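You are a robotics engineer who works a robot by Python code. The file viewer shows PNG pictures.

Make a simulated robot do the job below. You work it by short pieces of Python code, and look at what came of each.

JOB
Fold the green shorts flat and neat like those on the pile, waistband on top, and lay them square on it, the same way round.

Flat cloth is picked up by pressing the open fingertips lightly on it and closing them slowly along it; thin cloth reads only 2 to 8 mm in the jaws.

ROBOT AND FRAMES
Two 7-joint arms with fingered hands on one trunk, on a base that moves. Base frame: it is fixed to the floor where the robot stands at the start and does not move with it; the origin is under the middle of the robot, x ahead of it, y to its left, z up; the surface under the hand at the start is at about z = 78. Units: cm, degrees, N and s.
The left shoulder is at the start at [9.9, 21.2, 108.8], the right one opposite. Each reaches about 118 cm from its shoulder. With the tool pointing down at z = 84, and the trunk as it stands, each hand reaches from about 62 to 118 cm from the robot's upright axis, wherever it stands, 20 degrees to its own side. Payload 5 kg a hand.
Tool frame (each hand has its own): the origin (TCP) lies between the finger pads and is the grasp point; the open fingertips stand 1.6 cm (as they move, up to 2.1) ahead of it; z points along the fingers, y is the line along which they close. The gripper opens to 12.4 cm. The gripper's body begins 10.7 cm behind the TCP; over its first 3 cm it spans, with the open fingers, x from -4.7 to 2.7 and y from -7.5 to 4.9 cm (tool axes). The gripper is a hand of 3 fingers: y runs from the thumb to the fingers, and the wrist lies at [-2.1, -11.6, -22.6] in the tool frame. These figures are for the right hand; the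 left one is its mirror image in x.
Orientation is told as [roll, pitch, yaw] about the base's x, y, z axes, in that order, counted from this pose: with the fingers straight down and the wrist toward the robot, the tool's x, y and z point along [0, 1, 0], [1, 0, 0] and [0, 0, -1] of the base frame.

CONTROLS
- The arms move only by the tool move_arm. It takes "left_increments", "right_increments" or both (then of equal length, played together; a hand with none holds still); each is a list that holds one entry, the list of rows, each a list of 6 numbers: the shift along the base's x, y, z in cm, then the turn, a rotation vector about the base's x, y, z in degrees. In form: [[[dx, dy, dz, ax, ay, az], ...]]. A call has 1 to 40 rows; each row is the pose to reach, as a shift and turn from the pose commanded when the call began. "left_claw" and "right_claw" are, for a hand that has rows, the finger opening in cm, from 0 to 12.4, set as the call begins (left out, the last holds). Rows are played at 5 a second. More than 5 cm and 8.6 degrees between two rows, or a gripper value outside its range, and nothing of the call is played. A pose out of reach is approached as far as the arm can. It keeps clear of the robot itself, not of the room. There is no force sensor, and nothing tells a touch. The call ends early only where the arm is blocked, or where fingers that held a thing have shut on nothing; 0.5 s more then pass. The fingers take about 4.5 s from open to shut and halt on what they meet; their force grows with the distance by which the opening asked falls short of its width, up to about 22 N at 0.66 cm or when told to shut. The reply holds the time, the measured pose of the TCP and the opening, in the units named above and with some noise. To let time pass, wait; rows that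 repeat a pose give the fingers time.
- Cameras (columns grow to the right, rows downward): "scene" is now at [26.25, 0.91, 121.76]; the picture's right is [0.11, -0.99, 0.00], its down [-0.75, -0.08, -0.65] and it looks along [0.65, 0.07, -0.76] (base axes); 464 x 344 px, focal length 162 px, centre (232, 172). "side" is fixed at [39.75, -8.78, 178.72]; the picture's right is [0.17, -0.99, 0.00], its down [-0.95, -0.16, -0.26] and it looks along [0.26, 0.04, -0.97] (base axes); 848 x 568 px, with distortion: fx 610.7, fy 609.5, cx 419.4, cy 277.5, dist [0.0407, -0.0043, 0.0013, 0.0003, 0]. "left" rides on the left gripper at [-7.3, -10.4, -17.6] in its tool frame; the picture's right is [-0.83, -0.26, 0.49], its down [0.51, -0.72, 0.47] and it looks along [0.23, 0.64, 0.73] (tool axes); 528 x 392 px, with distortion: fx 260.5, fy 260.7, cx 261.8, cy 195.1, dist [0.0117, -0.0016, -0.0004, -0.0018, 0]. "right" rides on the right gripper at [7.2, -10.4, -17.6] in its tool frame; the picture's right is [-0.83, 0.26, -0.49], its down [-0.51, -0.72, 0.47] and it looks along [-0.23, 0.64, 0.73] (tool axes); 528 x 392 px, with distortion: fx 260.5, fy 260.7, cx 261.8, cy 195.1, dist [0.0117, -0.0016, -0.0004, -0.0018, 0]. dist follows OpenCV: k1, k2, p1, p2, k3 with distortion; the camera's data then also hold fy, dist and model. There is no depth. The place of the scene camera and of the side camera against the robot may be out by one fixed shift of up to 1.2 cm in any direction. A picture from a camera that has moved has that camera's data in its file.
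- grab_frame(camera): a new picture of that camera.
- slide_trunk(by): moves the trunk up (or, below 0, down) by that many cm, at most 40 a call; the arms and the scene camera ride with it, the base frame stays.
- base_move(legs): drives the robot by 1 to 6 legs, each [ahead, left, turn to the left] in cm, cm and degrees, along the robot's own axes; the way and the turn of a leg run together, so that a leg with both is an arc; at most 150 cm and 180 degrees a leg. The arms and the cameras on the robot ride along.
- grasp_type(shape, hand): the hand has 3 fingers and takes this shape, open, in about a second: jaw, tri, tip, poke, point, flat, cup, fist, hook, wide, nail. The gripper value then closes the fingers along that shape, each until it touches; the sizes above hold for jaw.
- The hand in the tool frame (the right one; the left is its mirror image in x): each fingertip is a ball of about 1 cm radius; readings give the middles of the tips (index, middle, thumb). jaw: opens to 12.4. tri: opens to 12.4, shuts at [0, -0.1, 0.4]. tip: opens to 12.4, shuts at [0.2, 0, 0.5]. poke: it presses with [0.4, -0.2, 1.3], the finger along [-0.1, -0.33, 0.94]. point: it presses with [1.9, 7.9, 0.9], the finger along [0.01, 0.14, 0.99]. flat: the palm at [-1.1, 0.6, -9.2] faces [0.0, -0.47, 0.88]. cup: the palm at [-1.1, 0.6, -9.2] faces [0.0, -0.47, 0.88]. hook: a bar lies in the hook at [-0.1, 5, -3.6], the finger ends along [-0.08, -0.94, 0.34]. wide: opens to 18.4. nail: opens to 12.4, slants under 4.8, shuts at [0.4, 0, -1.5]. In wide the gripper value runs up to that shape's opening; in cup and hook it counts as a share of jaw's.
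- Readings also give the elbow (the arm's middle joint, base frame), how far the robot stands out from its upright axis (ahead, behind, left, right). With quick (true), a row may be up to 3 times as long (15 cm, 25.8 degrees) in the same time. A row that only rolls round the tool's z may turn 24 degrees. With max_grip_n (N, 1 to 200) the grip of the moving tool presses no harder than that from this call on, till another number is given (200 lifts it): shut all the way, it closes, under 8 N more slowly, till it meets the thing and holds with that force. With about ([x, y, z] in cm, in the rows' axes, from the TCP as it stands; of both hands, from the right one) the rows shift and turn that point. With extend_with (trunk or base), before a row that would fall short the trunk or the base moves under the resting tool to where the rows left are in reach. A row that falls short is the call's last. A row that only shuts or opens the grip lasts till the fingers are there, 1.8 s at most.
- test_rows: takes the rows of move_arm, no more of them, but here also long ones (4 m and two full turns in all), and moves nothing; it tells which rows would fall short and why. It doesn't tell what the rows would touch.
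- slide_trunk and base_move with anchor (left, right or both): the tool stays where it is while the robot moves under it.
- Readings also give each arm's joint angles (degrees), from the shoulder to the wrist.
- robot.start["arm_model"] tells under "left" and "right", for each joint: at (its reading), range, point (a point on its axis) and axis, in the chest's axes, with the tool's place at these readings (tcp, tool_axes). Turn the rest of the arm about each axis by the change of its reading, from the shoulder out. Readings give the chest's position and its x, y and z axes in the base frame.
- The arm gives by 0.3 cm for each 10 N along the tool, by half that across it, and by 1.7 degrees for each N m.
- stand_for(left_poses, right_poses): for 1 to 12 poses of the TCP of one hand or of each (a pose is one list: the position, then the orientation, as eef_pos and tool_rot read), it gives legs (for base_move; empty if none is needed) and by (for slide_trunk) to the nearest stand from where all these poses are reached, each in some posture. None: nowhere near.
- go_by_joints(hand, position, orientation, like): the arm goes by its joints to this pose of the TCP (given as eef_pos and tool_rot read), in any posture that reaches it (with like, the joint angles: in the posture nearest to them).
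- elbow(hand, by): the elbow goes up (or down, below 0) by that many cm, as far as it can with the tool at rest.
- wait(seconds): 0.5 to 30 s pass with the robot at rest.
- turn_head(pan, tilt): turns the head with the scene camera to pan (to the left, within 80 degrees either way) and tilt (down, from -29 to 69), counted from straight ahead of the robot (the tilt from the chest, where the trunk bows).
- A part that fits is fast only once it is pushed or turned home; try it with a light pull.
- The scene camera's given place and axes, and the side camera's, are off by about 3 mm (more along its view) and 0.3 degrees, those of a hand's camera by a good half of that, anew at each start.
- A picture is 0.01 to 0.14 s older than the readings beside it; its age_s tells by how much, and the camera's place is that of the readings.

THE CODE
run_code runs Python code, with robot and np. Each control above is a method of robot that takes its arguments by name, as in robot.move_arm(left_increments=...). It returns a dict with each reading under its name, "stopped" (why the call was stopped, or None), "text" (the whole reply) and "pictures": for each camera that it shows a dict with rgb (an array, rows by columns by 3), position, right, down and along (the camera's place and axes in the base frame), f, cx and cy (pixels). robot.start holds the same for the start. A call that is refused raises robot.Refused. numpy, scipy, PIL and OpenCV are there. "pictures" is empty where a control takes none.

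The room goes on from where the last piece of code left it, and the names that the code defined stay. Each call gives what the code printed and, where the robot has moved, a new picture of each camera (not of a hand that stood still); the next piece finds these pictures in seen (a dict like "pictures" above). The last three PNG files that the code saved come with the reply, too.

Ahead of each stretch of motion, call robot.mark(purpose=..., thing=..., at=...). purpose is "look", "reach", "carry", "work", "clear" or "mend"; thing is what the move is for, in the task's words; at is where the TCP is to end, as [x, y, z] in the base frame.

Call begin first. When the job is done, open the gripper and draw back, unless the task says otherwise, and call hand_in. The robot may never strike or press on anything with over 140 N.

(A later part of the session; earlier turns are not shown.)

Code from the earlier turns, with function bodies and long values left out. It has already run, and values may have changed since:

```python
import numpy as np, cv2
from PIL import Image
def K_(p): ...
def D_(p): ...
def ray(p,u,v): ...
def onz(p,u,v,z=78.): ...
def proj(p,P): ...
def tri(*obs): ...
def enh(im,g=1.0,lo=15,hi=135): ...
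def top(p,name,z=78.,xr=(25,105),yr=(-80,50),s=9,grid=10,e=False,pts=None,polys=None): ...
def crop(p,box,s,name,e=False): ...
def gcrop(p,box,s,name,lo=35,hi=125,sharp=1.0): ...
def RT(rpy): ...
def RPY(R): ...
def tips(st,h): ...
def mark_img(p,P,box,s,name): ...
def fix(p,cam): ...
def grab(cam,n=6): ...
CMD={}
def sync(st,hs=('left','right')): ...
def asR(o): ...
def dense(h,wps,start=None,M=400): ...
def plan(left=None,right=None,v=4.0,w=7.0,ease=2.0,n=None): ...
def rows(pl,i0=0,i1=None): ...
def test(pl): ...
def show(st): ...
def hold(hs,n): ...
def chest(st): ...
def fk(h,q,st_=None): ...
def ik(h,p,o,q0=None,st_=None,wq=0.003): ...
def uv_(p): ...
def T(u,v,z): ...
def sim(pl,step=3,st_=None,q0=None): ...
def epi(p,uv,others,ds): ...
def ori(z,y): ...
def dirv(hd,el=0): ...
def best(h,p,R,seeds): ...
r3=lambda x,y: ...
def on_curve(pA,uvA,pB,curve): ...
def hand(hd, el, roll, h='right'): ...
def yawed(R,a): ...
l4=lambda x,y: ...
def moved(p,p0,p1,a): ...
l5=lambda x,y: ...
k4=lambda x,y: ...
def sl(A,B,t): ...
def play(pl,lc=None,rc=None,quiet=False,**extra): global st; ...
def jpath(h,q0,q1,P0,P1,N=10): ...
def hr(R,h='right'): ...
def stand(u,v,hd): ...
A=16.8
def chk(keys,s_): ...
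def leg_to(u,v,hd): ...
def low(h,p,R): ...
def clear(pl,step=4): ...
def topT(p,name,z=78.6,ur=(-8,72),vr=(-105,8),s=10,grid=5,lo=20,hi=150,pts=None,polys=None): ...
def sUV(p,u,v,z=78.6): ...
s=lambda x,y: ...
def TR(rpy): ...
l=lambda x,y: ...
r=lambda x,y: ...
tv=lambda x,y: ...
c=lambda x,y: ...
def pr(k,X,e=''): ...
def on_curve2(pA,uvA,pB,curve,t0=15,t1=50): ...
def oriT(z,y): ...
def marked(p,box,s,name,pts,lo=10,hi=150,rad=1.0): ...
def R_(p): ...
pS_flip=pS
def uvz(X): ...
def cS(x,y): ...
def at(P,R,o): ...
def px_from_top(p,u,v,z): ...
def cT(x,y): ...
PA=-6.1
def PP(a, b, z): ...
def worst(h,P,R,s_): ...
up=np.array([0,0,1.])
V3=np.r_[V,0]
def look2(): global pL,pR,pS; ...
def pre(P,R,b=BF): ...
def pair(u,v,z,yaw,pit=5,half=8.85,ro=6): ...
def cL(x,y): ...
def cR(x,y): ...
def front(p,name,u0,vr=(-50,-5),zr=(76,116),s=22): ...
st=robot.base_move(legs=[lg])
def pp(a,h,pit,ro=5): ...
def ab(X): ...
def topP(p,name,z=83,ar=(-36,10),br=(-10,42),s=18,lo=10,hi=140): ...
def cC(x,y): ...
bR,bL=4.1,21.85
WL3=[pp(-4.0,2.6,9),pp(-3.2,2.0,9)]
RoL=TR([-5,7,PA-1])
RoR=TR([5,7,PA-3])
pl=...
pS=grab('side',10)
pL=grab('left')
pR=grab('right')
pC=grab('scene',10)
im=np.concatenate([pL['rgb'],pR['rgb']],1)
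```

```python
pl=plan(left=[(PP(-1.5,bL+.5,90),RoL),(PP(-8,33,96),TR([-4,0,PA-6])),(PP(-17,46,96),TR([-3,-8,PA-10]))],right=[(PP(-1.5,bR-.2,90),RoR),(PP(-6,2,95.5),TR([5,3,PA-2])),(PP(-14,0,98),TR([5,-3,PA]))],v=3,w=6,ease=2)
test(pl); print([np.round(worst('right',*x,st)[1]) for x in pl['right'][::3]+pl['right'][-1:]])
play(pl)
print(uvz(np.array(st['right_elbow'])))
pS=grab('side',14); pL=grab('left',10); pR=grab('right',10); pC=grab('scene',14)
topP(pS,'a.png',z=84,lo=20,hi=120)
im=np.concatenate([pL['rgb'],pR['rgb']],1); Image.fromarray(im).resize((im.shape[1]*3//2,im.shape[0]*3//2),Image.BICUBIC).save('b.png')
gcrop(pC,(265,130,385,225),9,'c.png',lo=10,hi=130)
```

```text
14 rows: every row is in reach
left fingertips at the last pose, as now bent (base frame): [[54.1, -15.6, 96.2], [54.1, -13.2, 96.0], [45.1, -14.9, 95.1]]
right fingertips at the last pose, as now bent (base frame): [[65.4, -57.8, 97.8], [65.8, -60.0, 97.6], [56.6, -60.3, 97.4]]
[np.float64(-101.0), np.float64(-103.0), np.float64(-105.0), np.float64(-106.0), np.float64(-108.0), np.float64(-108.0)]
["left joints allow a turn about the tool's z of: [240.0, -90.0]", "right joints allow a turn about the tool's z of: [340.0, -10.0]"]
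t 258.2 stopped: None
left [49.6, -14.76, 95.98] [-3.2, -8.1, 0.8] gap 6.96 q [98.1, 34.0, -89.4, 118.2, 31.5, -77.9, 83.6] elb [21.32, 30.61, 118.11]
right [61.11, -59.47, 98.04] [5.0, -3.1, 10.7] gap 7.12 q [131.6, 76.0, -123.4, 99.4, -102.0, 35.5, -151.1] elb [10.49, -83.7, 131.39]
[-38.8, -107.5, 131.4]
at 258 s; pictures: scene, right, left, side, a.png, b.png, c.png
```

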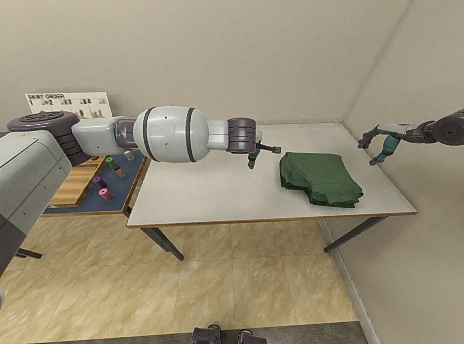

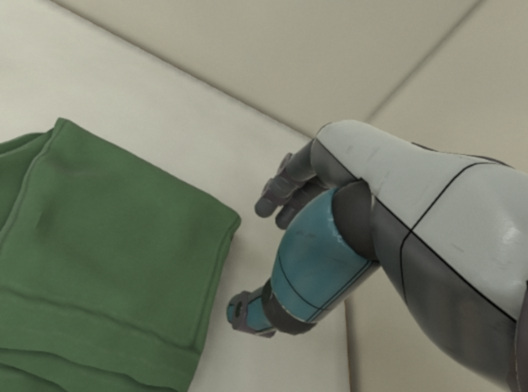

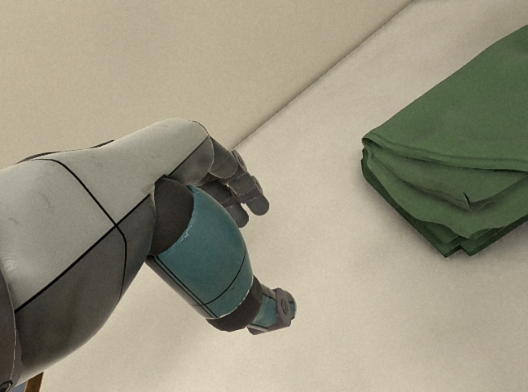

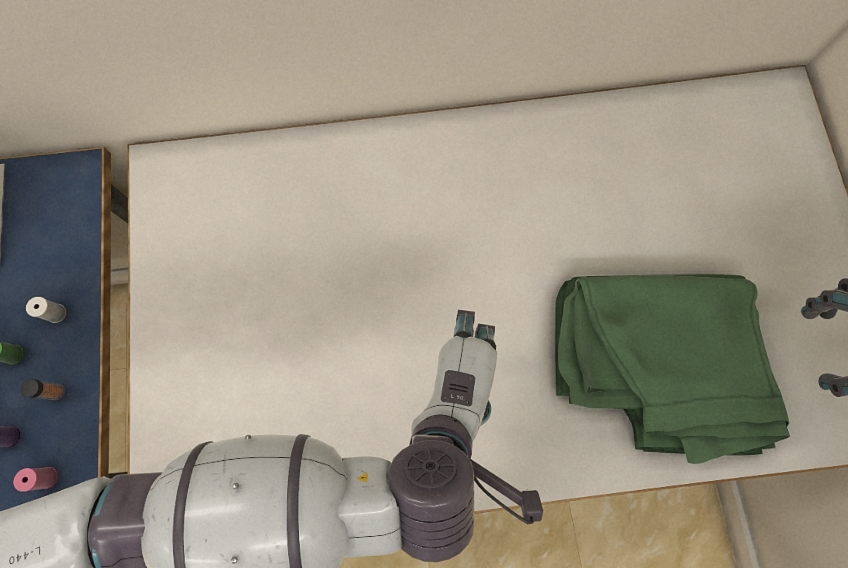

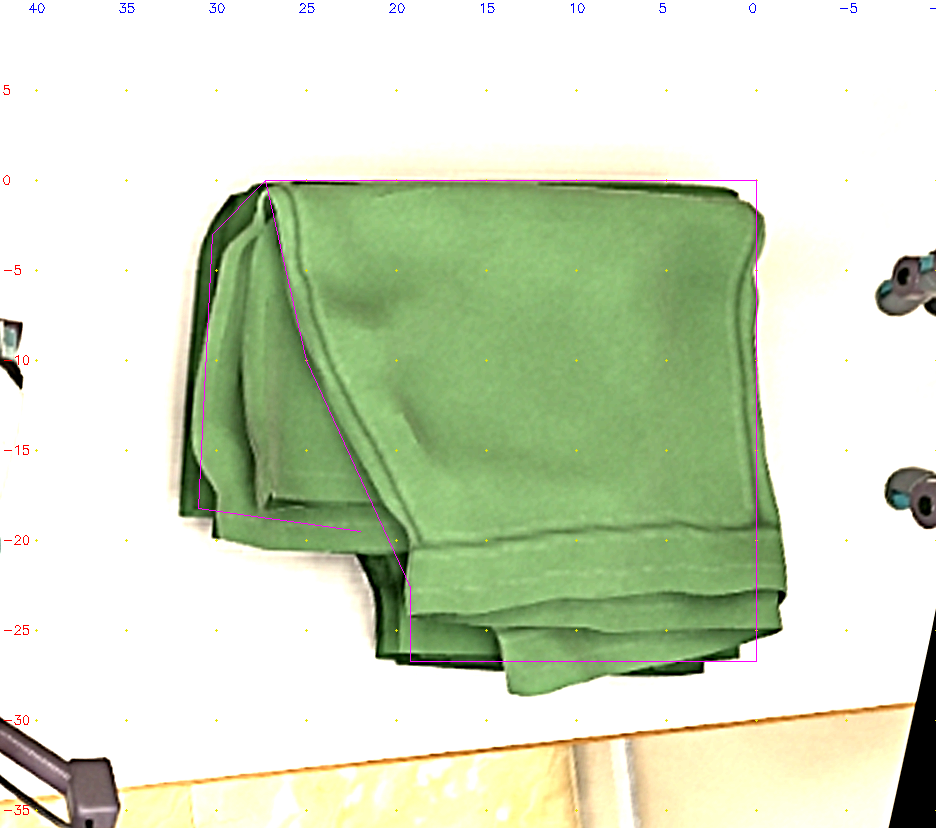

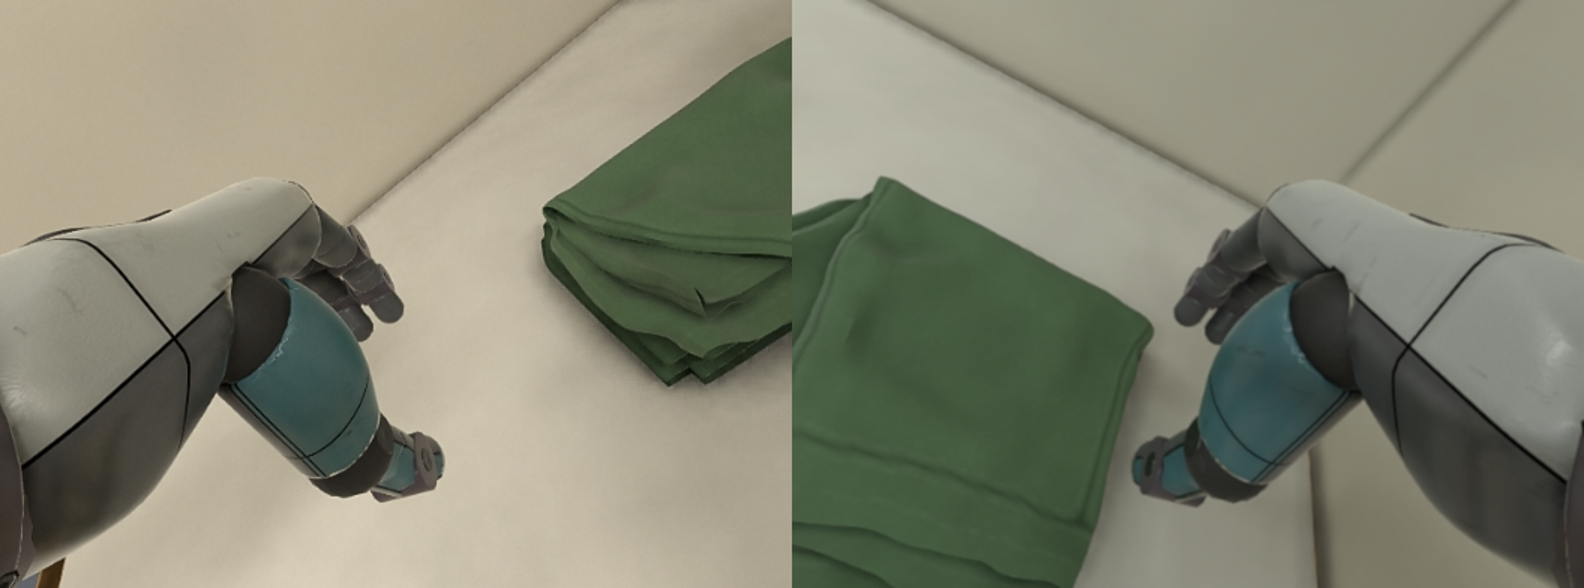

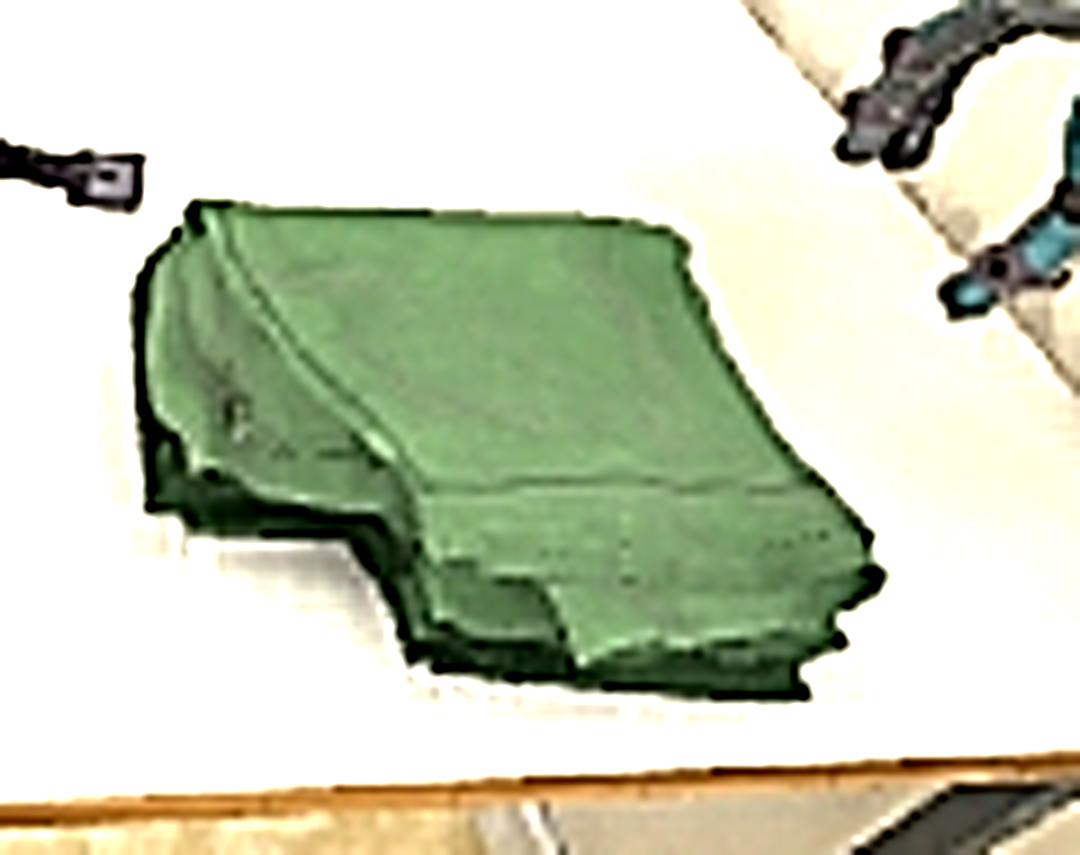

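```python
gcrop(pS,(545,262,805,472),4.5,'a.png',lo=25,hi=120)
gcrop(pL,(345,10,528,270),4.5,'b.png',lo=10,hi=120)
gcrop(pR,(0,105,260,392),4,'c.png',lo=20,hi=120)
```

```text
at 258 s; pictures: a.png, b.png, c.png
```

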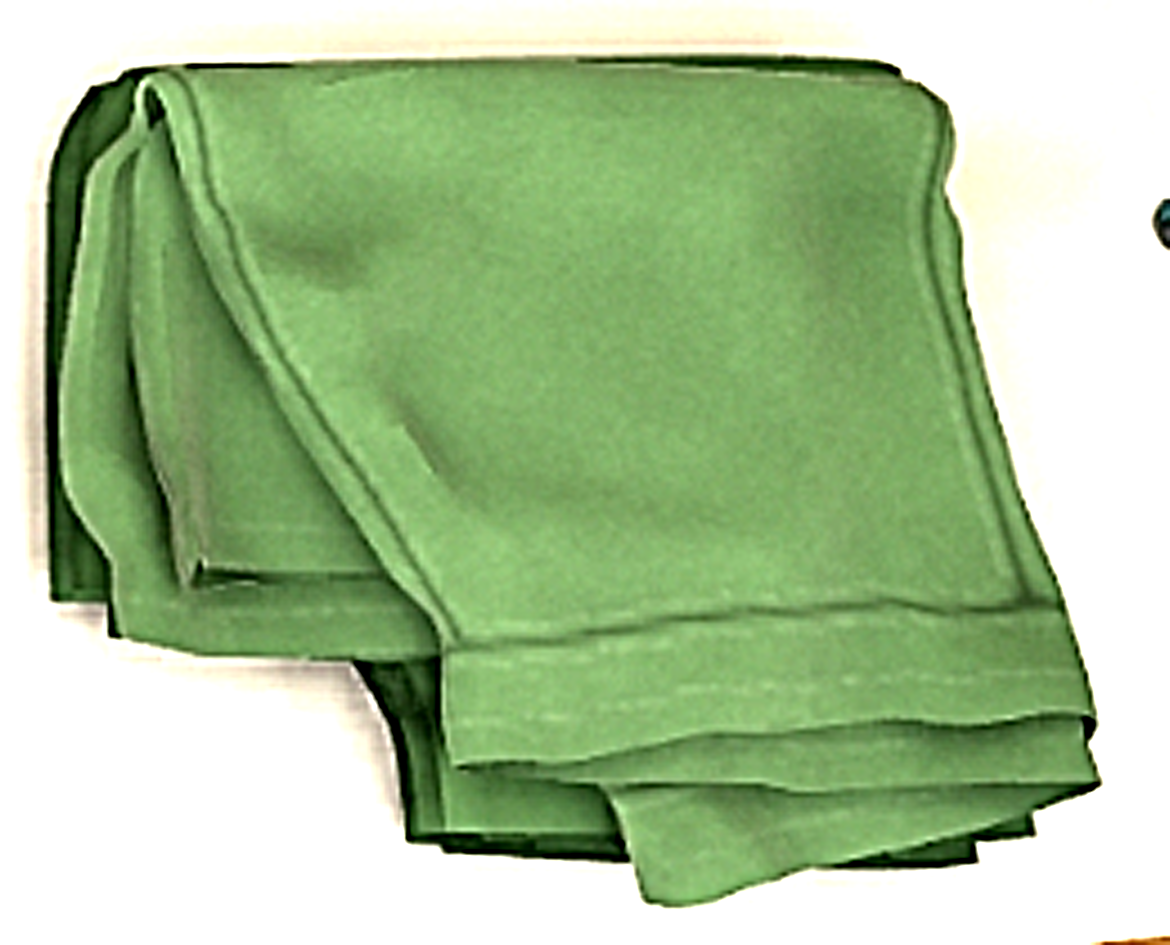

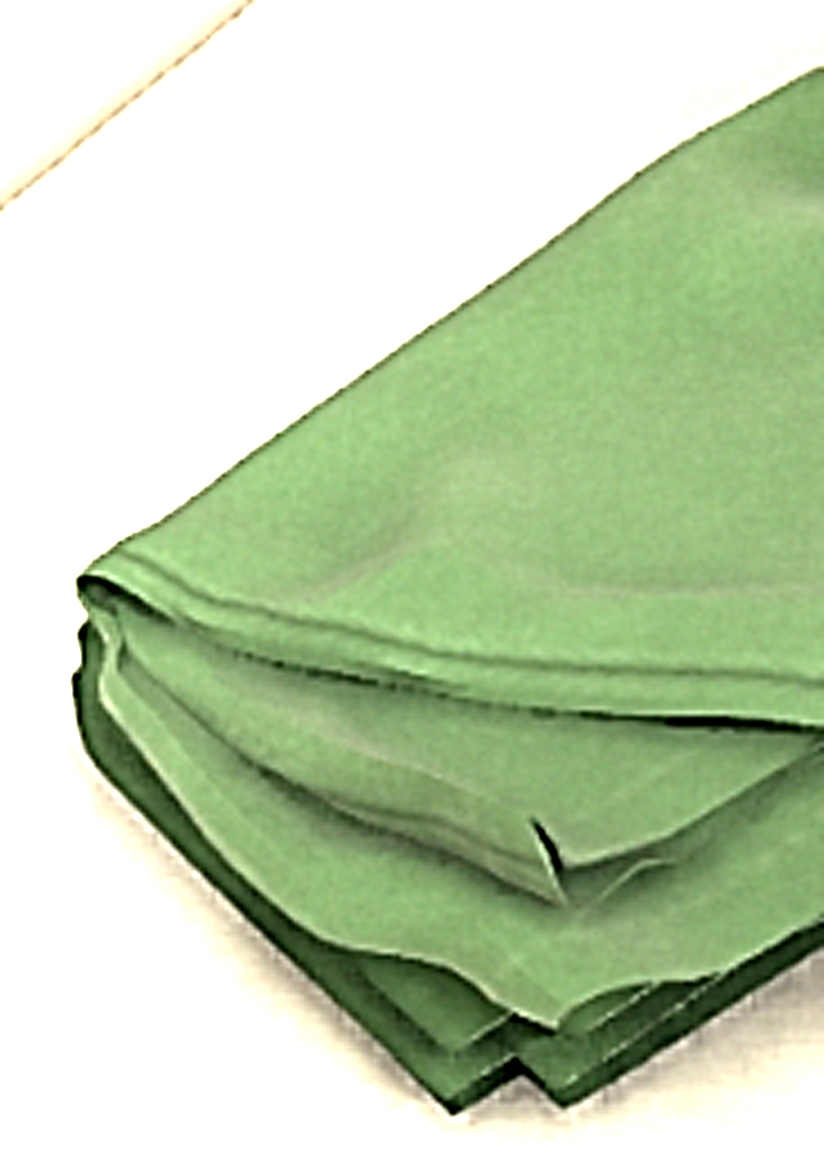

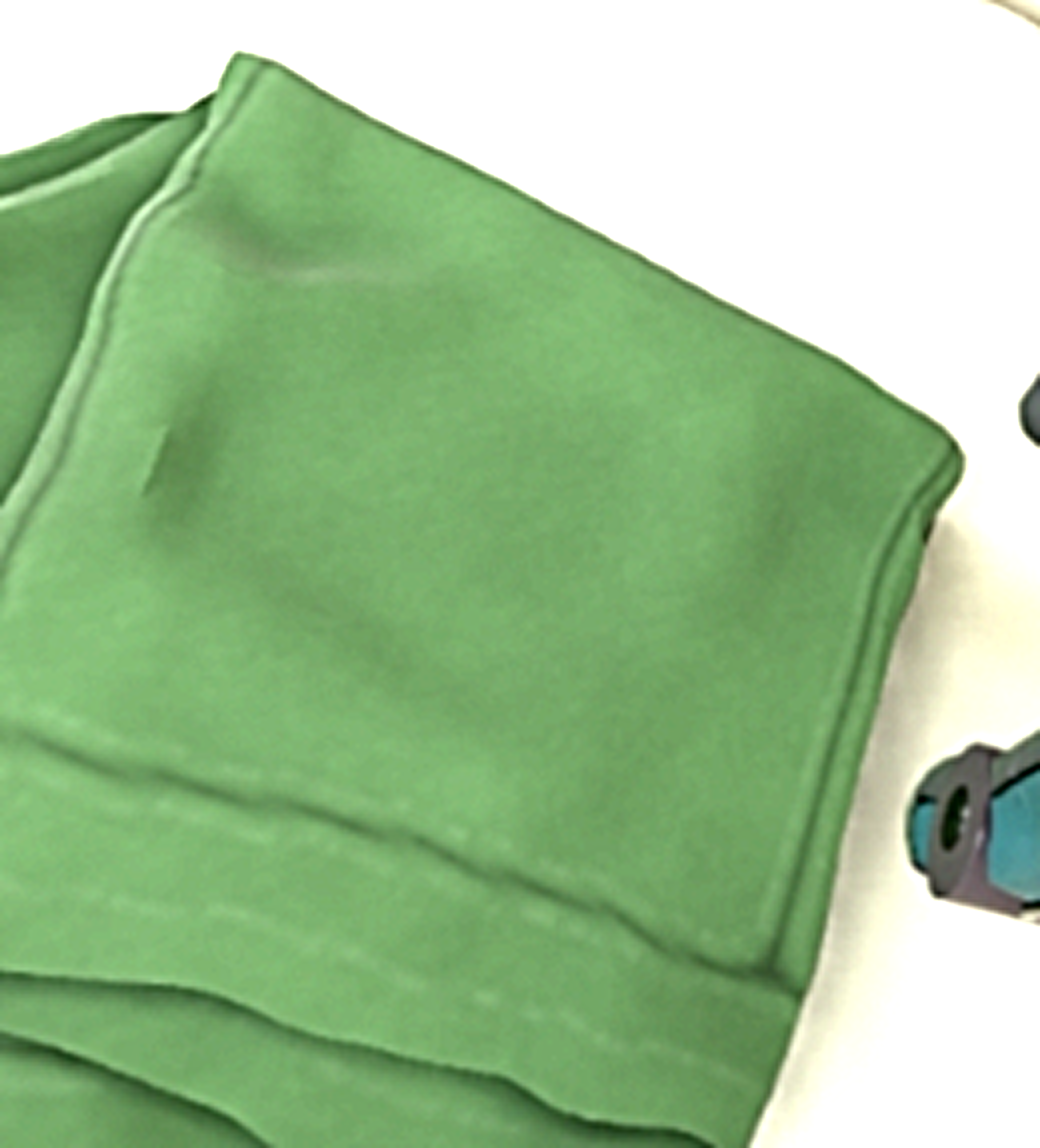

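```python
def cS(x,y): return (pS,545+x/4.5-.5,262+y/4.5-.5)
def cL(x,y): return (pL,345+x/4.5-.5,10+y/4.5-.5)
def cR(x,y): return (pR,x/4-.5,105+y/4-.5)
def cC(x,y): return (pC,265+x/9-.5,130+y/9-.5)
for nm,ob in [('seam x waistband',[cS(1025,603),cR(775,975)]),('waistband R',[cS(1060,605),cR(802,995)]),('fold R seam',[cS(938,105),cR(950,450)]),('fold L seam',[cS(178,72),cR(262,62),cL(122,553)]),
              ('dent',[cS(405,425),cR(166,428)]),('seam kink',[cS(226,215),cR(196,180)]),('waist edge peak',[cS(930,718),cR(505,1078)]),('waist edge peak2',[cS(720,735),cR(200,990)]),
              ('upper hem top',[cS(200,558),cL(533,820)]),('upper hem corner',[cS(190,587),cL(566,905)]),('lower hem corner',[cS(120,635),cL(556,1027)]),('pile hem corner',[cS(55,600),cL(455,1055)]),
              ('lower waist corner',[cS(650,900),cC(582,665)]),('upper waist corner',[cS(455,767),cC(428,560)]),('pile waist L',[cS(445,830),cC(432,618)]),('waist R inner',[cS(1100,783),cC(884,578)])]:
    X,e=tri(*ob); print(nm,ab(X),e)
print(ab(np.array(pR['position'])),ab(np.array(pL['position'])))
```

```text
seam x waistband [-19.2, -0.3, 83.5] [0.12, 0.12]
waistband R [-19.4, -1.1, 84.0] [0.21, 0.21]
fold R seam [-2.5, 0.9, 85.4] [0.16, 0.16]
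fold L seam [-1.3, 26.4, 85.5] [0.54, 0.3, 0.63]
dent [-13.2, 20.1, 85.4] [0.12, 0.12]
seam kink [-5.8, 25.3, 84.9] [0.13, 0.13]
waist edge peak [-23.1, 4.9, 86.3] [0.25, 0.25]
waist edge peak2 [-23.5, 11.2, 85.5] [0.16, 0.16]
upper hem top [-17.5, 27.6, 86.5] [0.07, 0.07]
upper hem corner [-18.2, 27.3, 83.5] [0.0, 0.0]
lower hem corner [-19.8, 29.3, 82.3] [0.12, 0.12]
pile hem corner [-18.5, 31.0, 81.0] [0.28, 0.28]
lower waist corner [-28.4, 13.2, 82.5] [0.27, 0.27]
upper waist corner [-24.1, 19.8, 84.4] [0.33, 0.33]
pile waist L [-26.1, 19.5, 82.5] [0.21, 0.21]
waist R inner [-24.8, -0.3, 85.5] [0.22, 0.22]
[-25.3, 5.7, 115.7] [-30.6, 42.3, 112.4]
at 258 s; pictures: none, as the robot has not moved
```

```python
qL=st['left_joint angles']; qR=st['right_joint angles']
for yw in (-6,-20,-35):
  for pit in (-40,-55,-70):
    R=TR([0,pit,yw]); P=PP(-27.5,12,83); c_,w_=low('left',P,R)
    print(yw,pit,best('left',P,R,[qL]),'cam',uvz(c_),'wr',uvz(w_))
fr=np.array(st['right_fingertips']); fmR=fr[:2].mean(0)
for pit,yw in ((5,PA),(0,PA-10),(8,PA-10)):
    R=TR([0,pit,yw]); P=at(PP(-21.5,3.7,85.3),R,fmR); print(best('right',P,R,[qR]),np.round(worst('right',P,R,st)),[ab(P+R@x) for x in fr],ab(low('right',P,R)[0]))
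```

```text
-6 -40 q[66, -13, -93, 80, -33, -98, 92] elb[18, -8, 95] wr[22, -52, 93] cam [-15.4, -90.6, 89.8] wr [-18.6, -81.0, 92.9]
-6 -55 q[61, -14, -95, 74, -52, -96, 95] elb[15, -9, 93] wr[21, -53, 86] cam [-16.5, -90.5, 84.6] wr [-20.3, -80.8, 86.5]
-6 -70 q[59, -15, -98, 65, -67, -97, 101] elb[13, -11, 92] wr[20, -53, 80] cam [-16.3, -90.6, 79.2] wr [-20.4, -80.8, 79.8]
-20 -40 q[72, -7, -98, 88, -28, -87, 92] elb[21, -3, 97] wr[22, -47, 93] cam [-16.1, -85.7, 89.8] wr [-16.8, -75.5, 92.9]
-20 -55 q[67, -7, -100, 83, -47, -87, 97] elb[18, -3, 94] wr[21, -47, 86] cam [-17.1, -85.3, 84.6] wr [-18.4, -74.9, 86.5]
-20 -70 q[64, -8, -103, 75, -64, -88, 105] elb[16, -5, 93] wr[21, -47, 80] cam [-16.9, -85.4, 79.2] wr [-18.5, -74.9, 79.8]
-35 -40 q[75, 0, -100, 94, -26, -73, 92] elb[22, 3, 99] wr[24, -41, 93] cam [-15.4, -80.3, 89.8] wr [-13.5, -70.3, 92.9]
-35 -55 q[72, 0, -103, 89, -47, -73, 101] elb[20, 3, 97] wr[22, -40, 86] cam [-16.3, -79.7, 84.6] wr [-14.9, -69.3, 86.5]
-35 -70 q[70, -2, -108, 81, -65, -78, 113] elb[19, 1, 95] wr[22, -40, 80] cam [-16.1, -79.9, 79.2] wr [-15.0, -69.3, 79.8]
q[109, 82, -110, 113, -124, 42, -136] elb[6, -85, 127] wr[40, -62, 110] [  57. -108.] [[-21.5, 4.8, 85.3], [-21.5, 2.6, 85.3], [-30.5, 4.1, 86.2]] [-34.8, 11.2, 104.6]
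q[105, 82, -108, 117, -140, 45, -114] elb[6, -85, 126] wr[37, -59, 108] [  54. -108.] [[-21.3, 4.8, 85.3], [-21.7, 2.6, 85.3], [-30.4, 5.6, 85.4]] [-34.9, 13.7, 103.4]
q[109, 80, -110, 113, -126, 50, -124] elb[8, -85, 127] wr[40, -59, 110] [  57. -108.] [[-21.3, 4.8, 85.3], [-21.7, 2.6, 85.3], [-30.3, 5.6, 86.7]] [-32.3, 13.3, 105.3]
at 258 s; pictures: none, as the robot has not moved
```

```python
Rt=TR([0,-65,-20]); fwd=dirv(A-20,0)
Rh=TR([0,5,PA-2])
oth=np.array([0,-2.6,0.25])
Pt=at(PP(-27.6,11.9,81.2),Rt,oth); print(ab(Pt),[ab(Pt+Rt@np.array(o)) for o in ([-.85,2.5,.5],[1.55,2.5,.5],[0,-6.5,-4.5],[0,-7.5,-11])])
Ph=at(PP(-21.3,4.0,85.4),Rh,fmR)
robot.mark(purpose='reach',thing='lower waistband corner of the green shorts',at=Pt.tolist())
pl=plan(left=[(PP(-27,32,93),TR([-2,-32,-18])),(Pt-6*fwd+2.5*up+3*V3,TR([0,-58,-20])),(Pt-3.5*fwd+0.3*up,Rt)],
        right=[(PP(-18.5,1.5,95),TR([3,0,PA-1])),(Ph+5*up,Rh),(Ph+2.8*up,Rh)],v=3,w=7,ease=2)
test(pl); sim(pl,4)
for i in range(0,len(pl['left']),3): print(i,uvz(low('left',*pl['left'][i])[0]),uvz(low('right',*pl['right'][i])[0]))
```

```text
[-26.8, 11.7, 83.7] [[-25.5, 10.5, 85.7], [-24.9, 12.8, 85.7], [-33.4, 13.3, 79.7], [-39.5, 14.8, 81.5]]
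16 rows: every row is in reach
left fingertips at the last pose, as now bent (base frame): [[45.2, -51.1, 87.8], [45.3, -48.7, 87.8], [41.2, -50.0, 79.7]]
right fingertips at the last pose, as now bent (base frame): [[53.0, -55.7, 88.2], [53.3, -58.0, 88.2], [44.1, -57.9, 89.1]]
left 0 [ 49. -15.  96.] [-3. -9.  1.] q [ 98.  33. -90. 119.  30. -79.  84.] err 0.0 0.0 elb [ 22.  30. 118.] wr [ 34. -12. 116.]
left 4 [ 44. -25.  94.] [ -2. -24.  -0.] q [ 90.  23. -94. 124.   5. -91.  92.] err 0.0 0.0 elb [ 24.  23. 111.] wr [ 25. -22. 110.]
left 8 [ 41. -36.  91.] [ -2. -40.  -2.] q [ 70.  11. -91. 116. -30. -93.  82.] err 0.0 0.0 elb [18. 12. 96.] wr [ 18. -32. 101.]
left 12 [ 40. -47.  87.] [ -0. -57.  -3.] q [ 55.  -0. -91.  97. -61. -84.  85.] err 0.0 0.0 elb [10.  1. 88.] wr [ 14. -43.  89.]
left 15 [ 43. -50.  84.] [ -0. -65.  -3.] q [ 51.  -6. -88.  82. -74. -77.  94.] err 0.0 0.0 elb [ 8. -4. 87.] wr [ 18. -47.  83.]
right 0 [ 61. -59.  98.] [ 5. -3. 11.] q [ 119.   77. -108.  100. -104.   39. -152.] err 0.0 0.0 elb [ 10. -84. 129.] wr [ 49. -66. 120.]
right 4 [ 58. -59.  96.] [ 4. -1. 10.] q [ 111.   79. -101.  103. -109.   42. -148.] err 0.0 0.0 elb [  9. -85. 128.] wr [ 47. -65. 118.]
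right 8 [ 54. -58.  94.] [2. 2. 9.] q [ 105.   82.  -97.  110. -115.   46. -143.] err 0.0 0.0 elb [  7. -85. 127.] wr [ 43. -63. 117.]
right 12 [ 49. -57.  92.] [0. 5. 9.] q [ 100.   84.  -94.  116. -120.   50. -138.] err 0.0 0.0 elb [  5. -86. 126.] wr [ 40. -61. 115.]
right 15 [ 49. -57.  89.] [-0.  5.  9.] q [  95.   83.  -92.  115. -123.   48. -136.] err 0.0 0.0 elb [  5. -86. 126.] wr [ 40. -61. 113.]
0 [3.7, -55.7, 112.1] [5.9, -92.0, 115.5]
3 [-4.7, -60.4, 108.2] [4.6, -90.9, 114.4]
6 [-12.3, -66.3, 102.6] [2.8, -89.4, 112.9]
9 [-18.0, -73.1, 95.8] [-0.2, -87.0, 111.7]
12 [-21.9, -80.0, 87.5] [-2.3, -84.8, 109.9]
15 [-19.7, -84.5, 82.0] [-2.3, -84.8, 107.5]
at 258 s; pictures: scene, side
```

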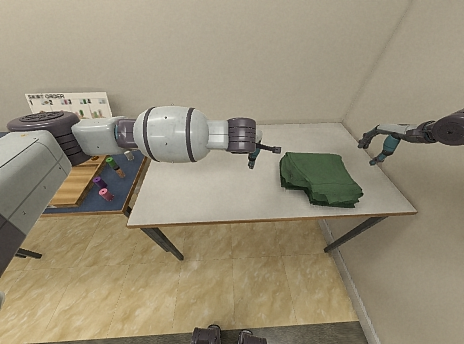

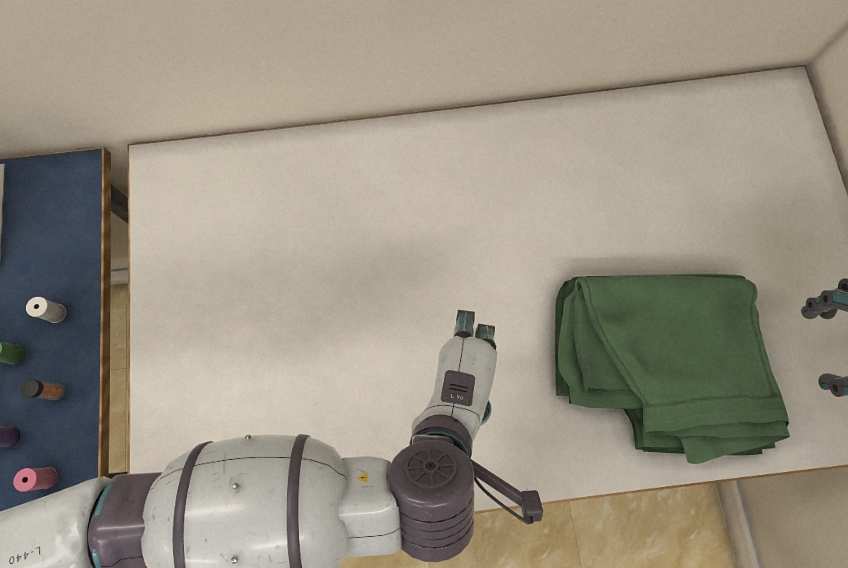

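```python
Rt=TR([0,-65,-13]); fwd=dirv(A-13,0)
Pt=at(PP(-27.7,11.7,81.2),Rt,oth)
pl=plan(left=[(PP(-27,32,93),TR([-2,-32,-15])),(Pt-6*fwd+2.5*up+3*V3,TR([0,-58,-13])),(Pt-3.5*fwd+0.3*up,Rt)],
        right=[(PP(-18.5,1.5,95),TR([3,0,PA-1])),(Ph+5*up,Rh),(Ph+2.8*up,Rh)],v=3,w=7,ease=2)
test(pl)
play(pl,lc=3.2)
for h in ('left','right'): print([ab(x) for x in tips(st,h)])
pS=grab('side',10); pL=grab('left',10); pR=grab('right',10)
marked(pL,(150,60,528,392),3,'a.png',tips(st,'left'),lo=5,hi=130)
marked(pR,(0,60,360,392),3,'b.png',np.r_[tips(st,'right'),tips(st,'left')],lo=5,hi=130)
topP(pS,'c.png',z=84,lo=20,hi=120)
```

```text
16 rows: every row is in reach
left fingertips at the last pose, as now bent (base frame): [[45.2, -51.3, 87.8], [45.1, -48.9, 87.8], [41.2, -50.8, 79.7]]
right fingertips at the last pose, as now bent (base frame): [[53.0, -55.7, 88.2], [53.3, -58.0, 88.2], [44.1, -57.9, 89.1]]
["left joints allow a turn about the tool's z of: [210.0, -50.0]", "right joints allow a turn about the tool's z of: [330.0, -20.0]"]
t 261.9 stopped: None
left [42.75, -50.7, 83.97] [-0.1, -64.9, 3.9] gap 3.32 q [57.5, -10.4, -96.2, 76.9, -66.0, -90.8, 95.8] elb [11.99, -6.9, 90.4]
right [48.7, -57.22, 89.1] [0.1, 4.8, 8.7] gap 7.12 q [121.4, 81.8, -120.5, 114.5, -122.5, 44.4, -133.6] elb [6.28, -85.5, 128.4]
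[[-28.9, 11.0, 86.1], [-28.7, 13.3, 86.1], [-31.3, 12.1, 81.4]]
[[-21.3, 5.1, 88.2], [-21.4, 2.9, 88.2], [-30.3, 4.7, 89.1]]
at 262 s; pictures: scene, right, left, side, a.png, b.png, c.png
```

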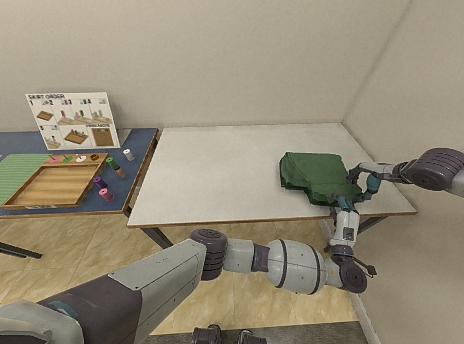

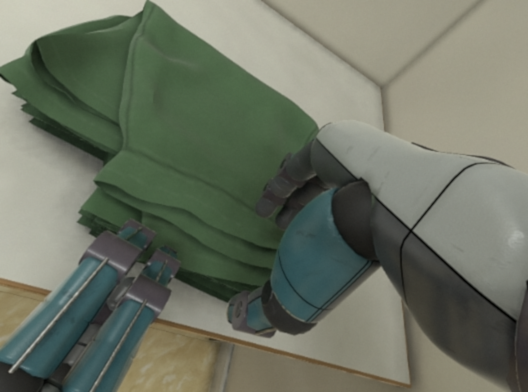

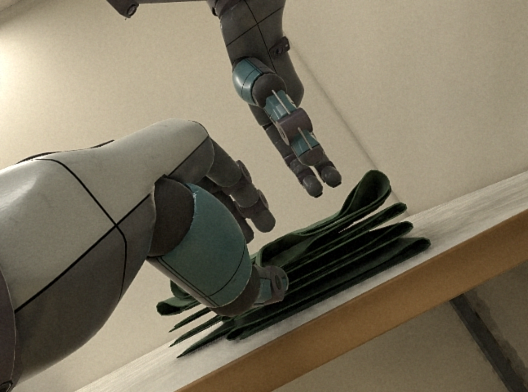

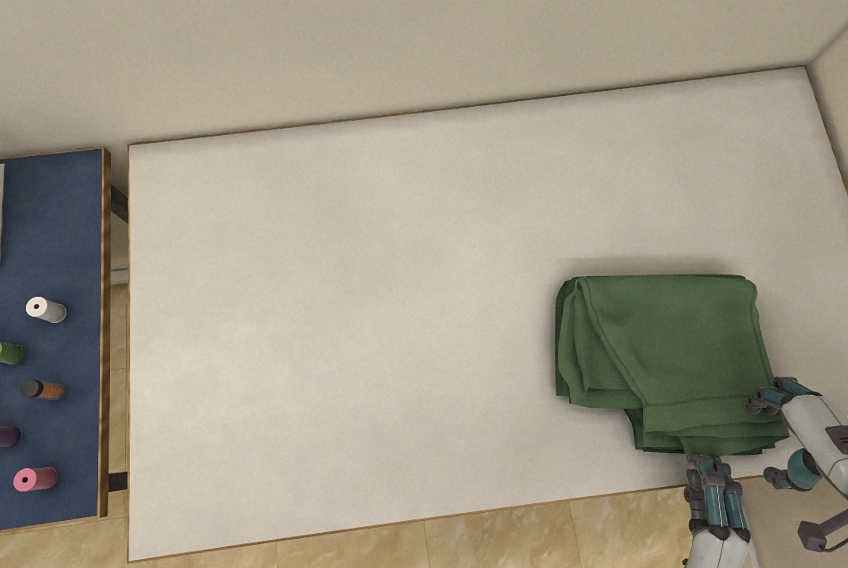

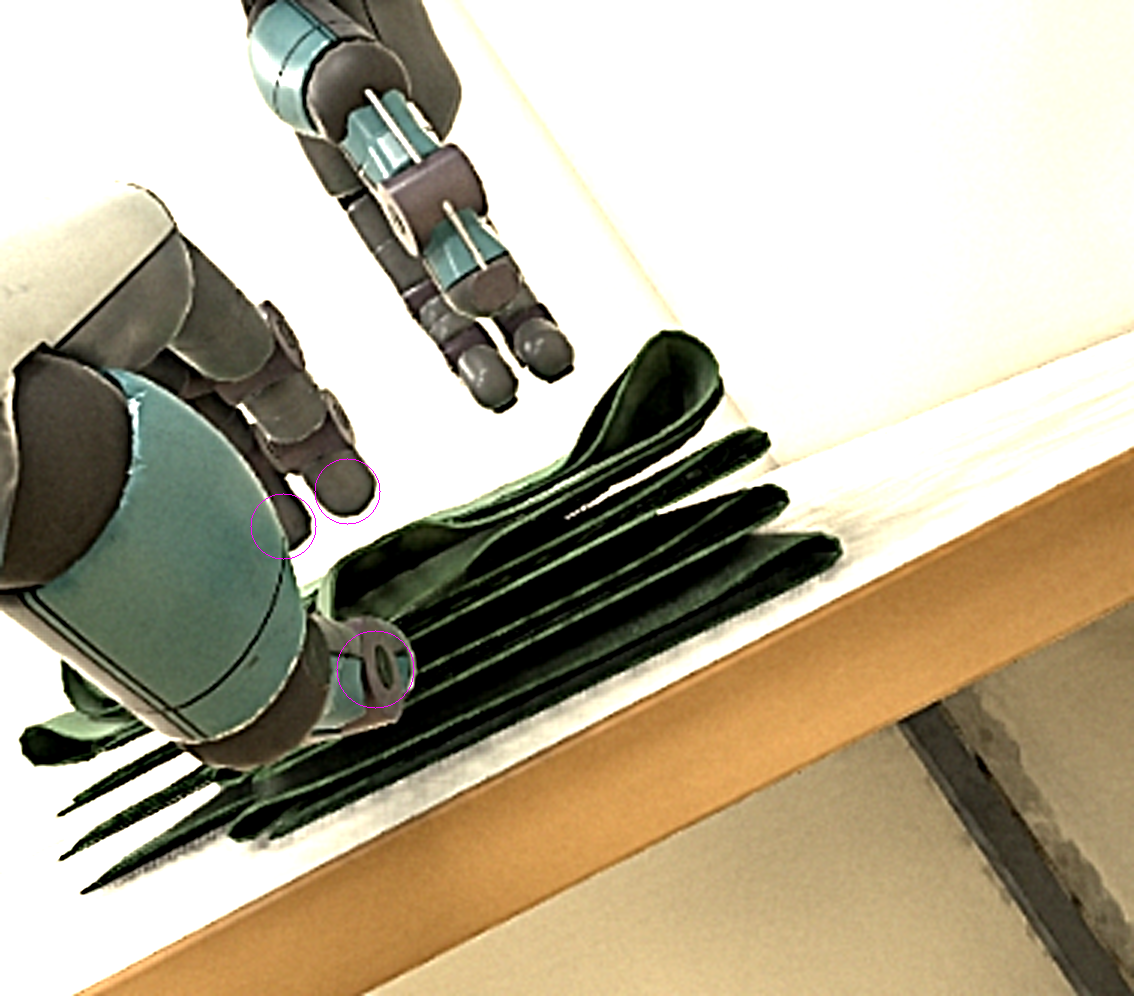

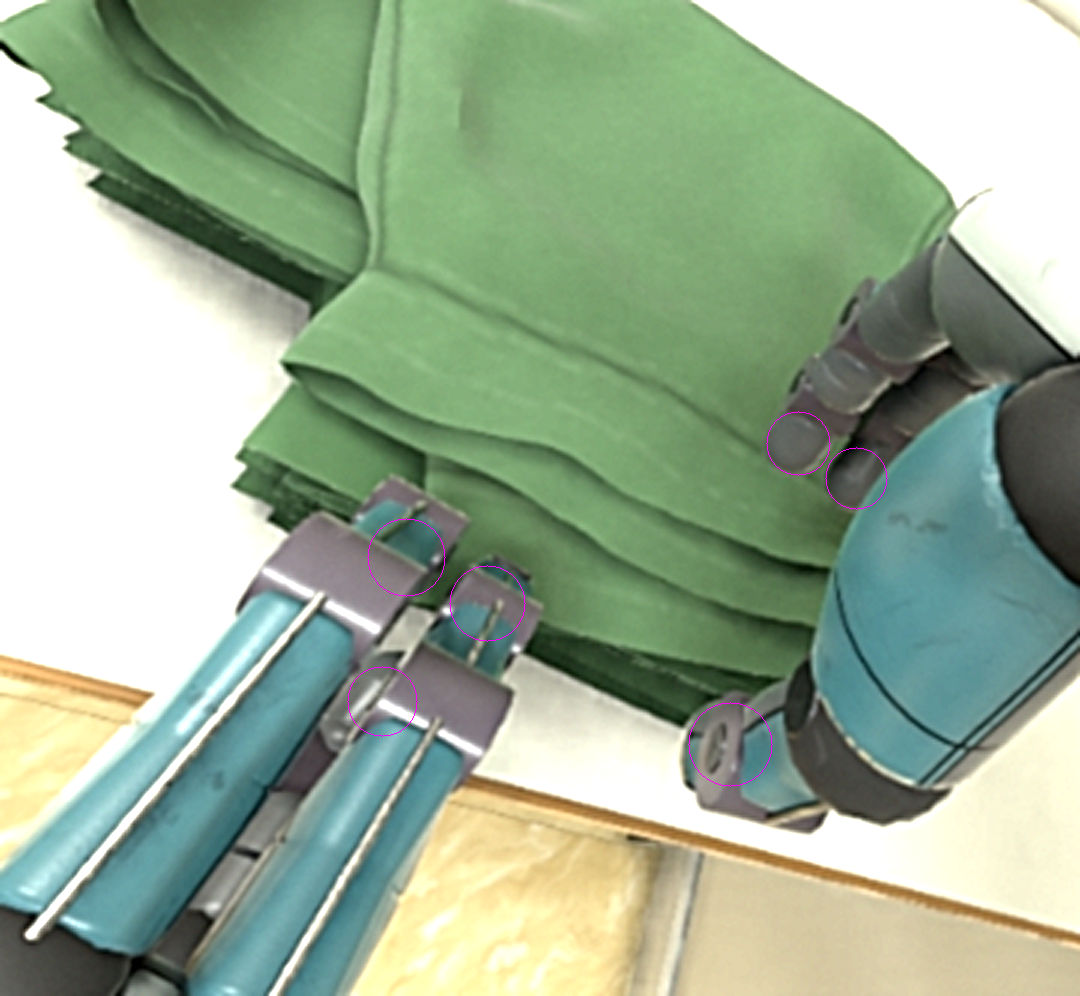

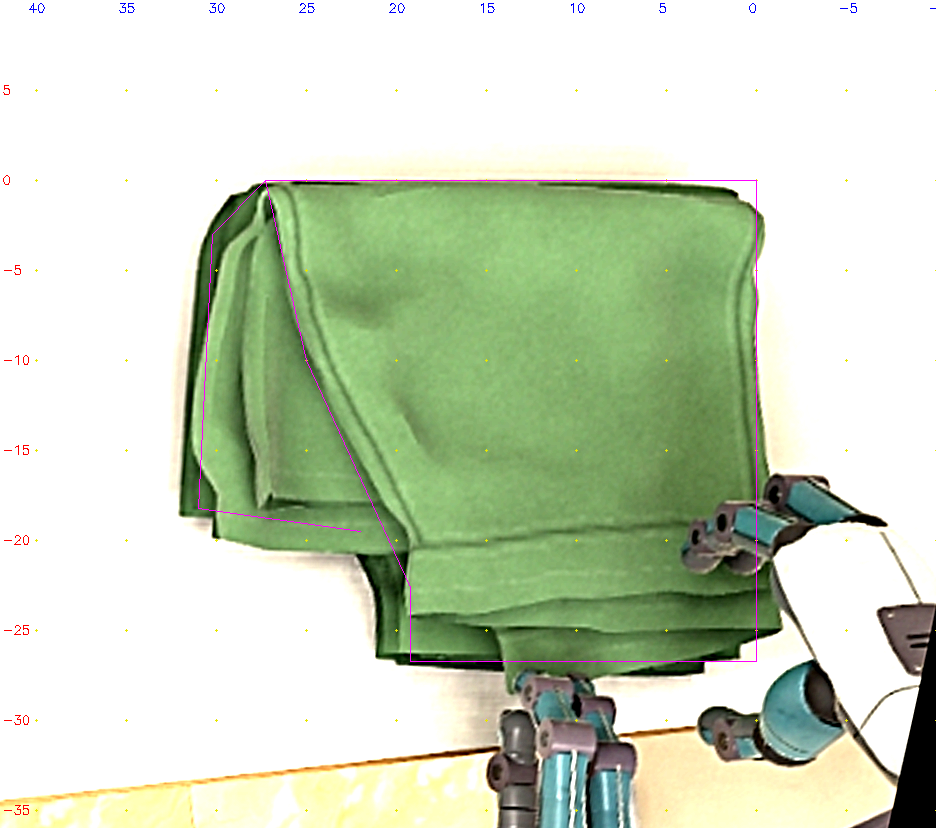

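```python
def frontP(p,name,a0,br=(-6,34),zr=(75,92),s=30,lo=0,hi=90,pts=()):
    bs=np.arange(br[1],br[0],-1/s); zs=np.arange(zr[1],zr[0],-1/s); B_,Z_=np.meshgrid(bs,zs)
    o=PP(a0,0,0); eb=PP(a0,1,0)-o; P=o+B_.reshape(-1,1)*eb+Z_.reshape(-1,1)*up; q=proj(p,P).astype(np.float32)
    im=cv2.remap(p['rgb'],q[:,0].reshape(B_.shape),q[:,1].reshape(B_.shape),cv2.INTER_CUBIC).astype(np.float32); im=(np.clip((im-lo)/(hi-lo),0,1)**.8*255).astype(np.uint8)
    for z in range(zr[0]+1,zr[1],1):
        cv2.putText(im,str(z),(2,int((zr[1]-z)*s)+4),0,.4,(255,0,0),1)
        for b in range(int(np.ceil(br[0]/2))*2,br[1],2):
            if z%2==0: cv2.circle(im,(int((br[1]-b)*s),int((zr[1]-z)*s)),1,(255,0,255),-1)
    for b in range(int(np.ceil(br[0]/2))*2,br[1],2): cv2.putText(im,str(b),(int((br[1]-b)*s)-8,12),0,.4,(0,0,255),1)
    Image.fromarray(im).save(name)
print(ab(np.array(pL['position'])))
frontP(pL,'a.png',-25,br=(-5,24),s=40); frontP(pL,'b.png',-28,br=(-5,24),s=40)
```

```text
[-51.4, 7.4, 82.1]
at 262 s; pictures: a.png, b.png
```

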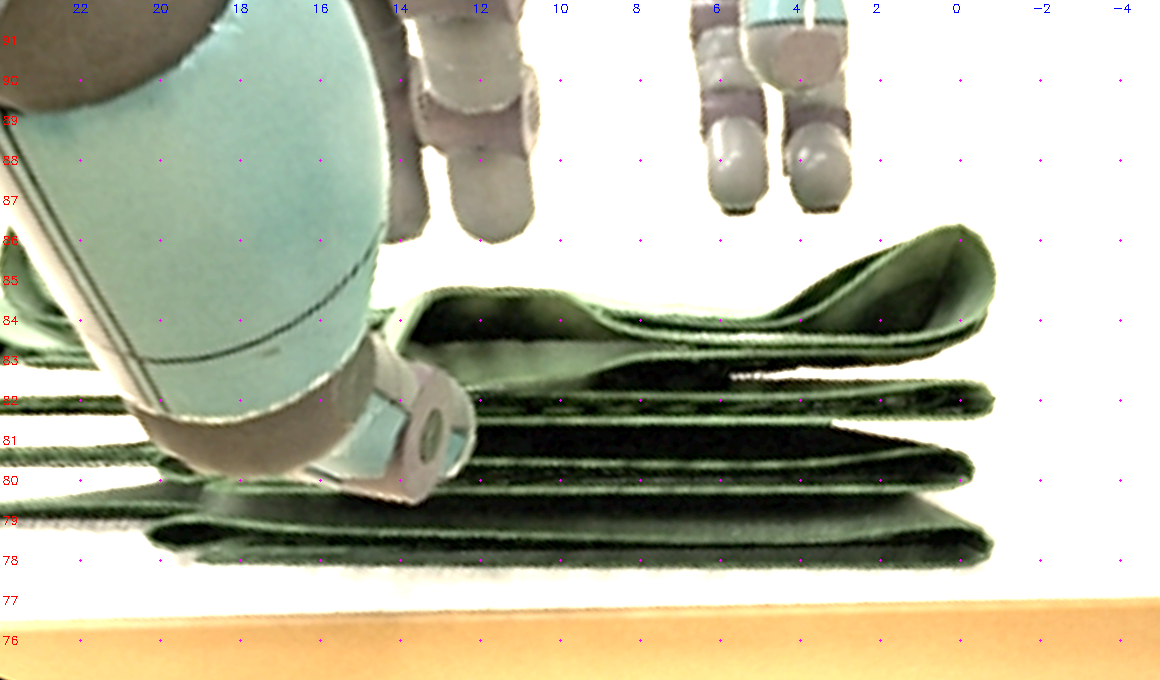

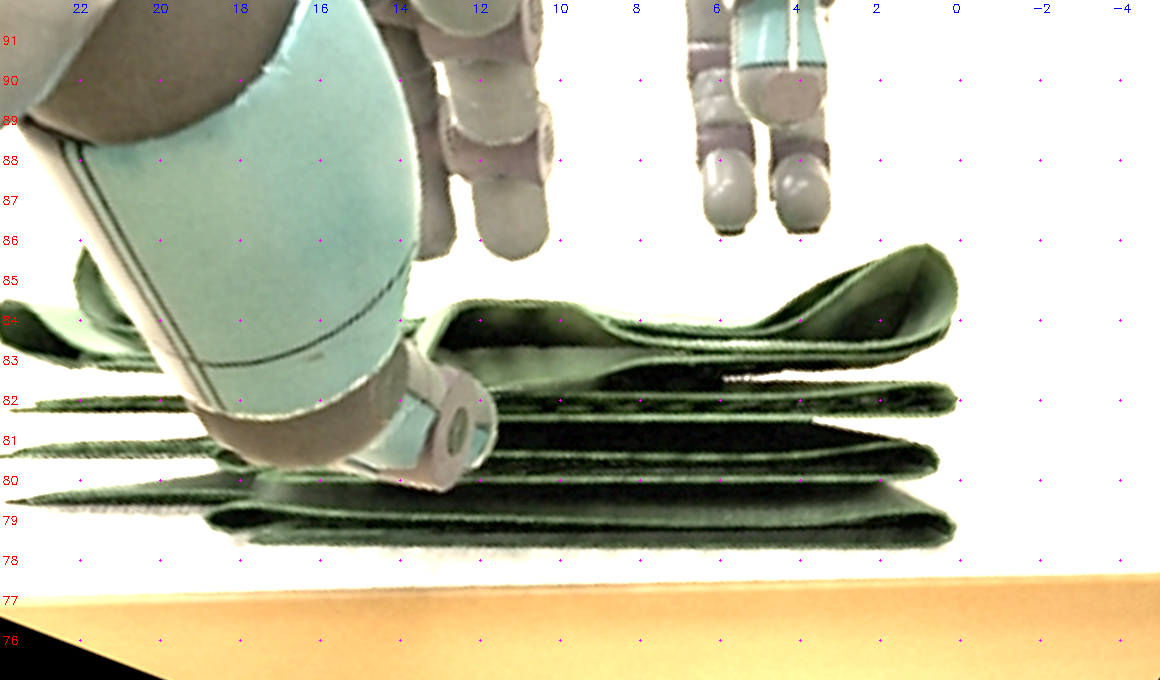

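```python
o4=np.array([0,-3.15,0.25])
Ph=at(PP(-21.6,2.8,85.7),Rh,fmR)
pl=plan(left=[(at(PP(-30.3,12,80.7),Rt,o4),Rt),(at(PP(-27.9,11.9,80.7),Rt,o4),Rt),(at(PP(-27.8,11.9,83.0),Rt,o4),Rt),(at(PP(-27.3,11.9,84.0),Rt,o4),Rt)],
        right=[(Ph+2*up,Rh),(Ph+1.2*up,Rh),(Ph+.5*up,Rh),(Ph,Rh)],v=0.9,w=7,ease=1.5)
test(pl)
play(pl,lc=4.2)
for h in ('left','right'): print([ab(x) for x in tips(st,h)],'dz',round(st[h+'_eef_pos'][2]-CMD[h][0][2],2))
pS=grab('side',8); pL=grab('left',10); pR=grab('right',8)
frontP(pL,'a.png',-26,br=(-5,24),s=40)
marked(pR,(0,60,360,392),3,'b.png',np.r_[tips(st,'right'),tips(st,'left')],lo=5,hi=130)
topP(pS,'c.png',z=84,lo=20,hi=120)
```

```text
10 rows: every row is in reach
left fingertips at the last pose, as now bent (base frame): [[48.5, -50.8, 89.1], [48.4, -48.5, 89.1], [46.1, -50.2, 84.4]]
right fingertips at the last pose, as now bent (base frame): [[52.9, -57.0, 85.7], [53.3, -59.2, 85.7], [44.1, -59.1, 86.6]]
["left joints allow a turn about the tool's z of: [160.0, -50.0]", "right joints allow a turn about the tool's z of: [330.0, -20.0]"]
t 264.3 stopped: None
left [46.83, -50.11, 86.82] [0.1, -64.7, 3.7] gap 4.32 q [57.9, -10.0, -90.4, 77.4, -66.6, -85.5, 93.3] elb [12.59, -6.5, 90.7]
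right [48.79, -58.45, 86.84] [0.0, 4.3, 8.7] gap 7.2 q [119.1, 81.8, -121.1, 112.8, -124.6, 41.2, -133.0] elb [6.22, -85.51, 127.99]
[[-24.7, 10.8, 89.4], [-24.4, 13.1, 89.4], [-27.5, 12.2, 83.4]] dz -0.14
[[-21.3, 3.9, 85.9], [-21.4, 1.6, 86.1], [-30.5, 3.4, 86.8]] dz 0.26
at 266 s; pictures: scene, right, left, side, a.png, b.png, c.png
```

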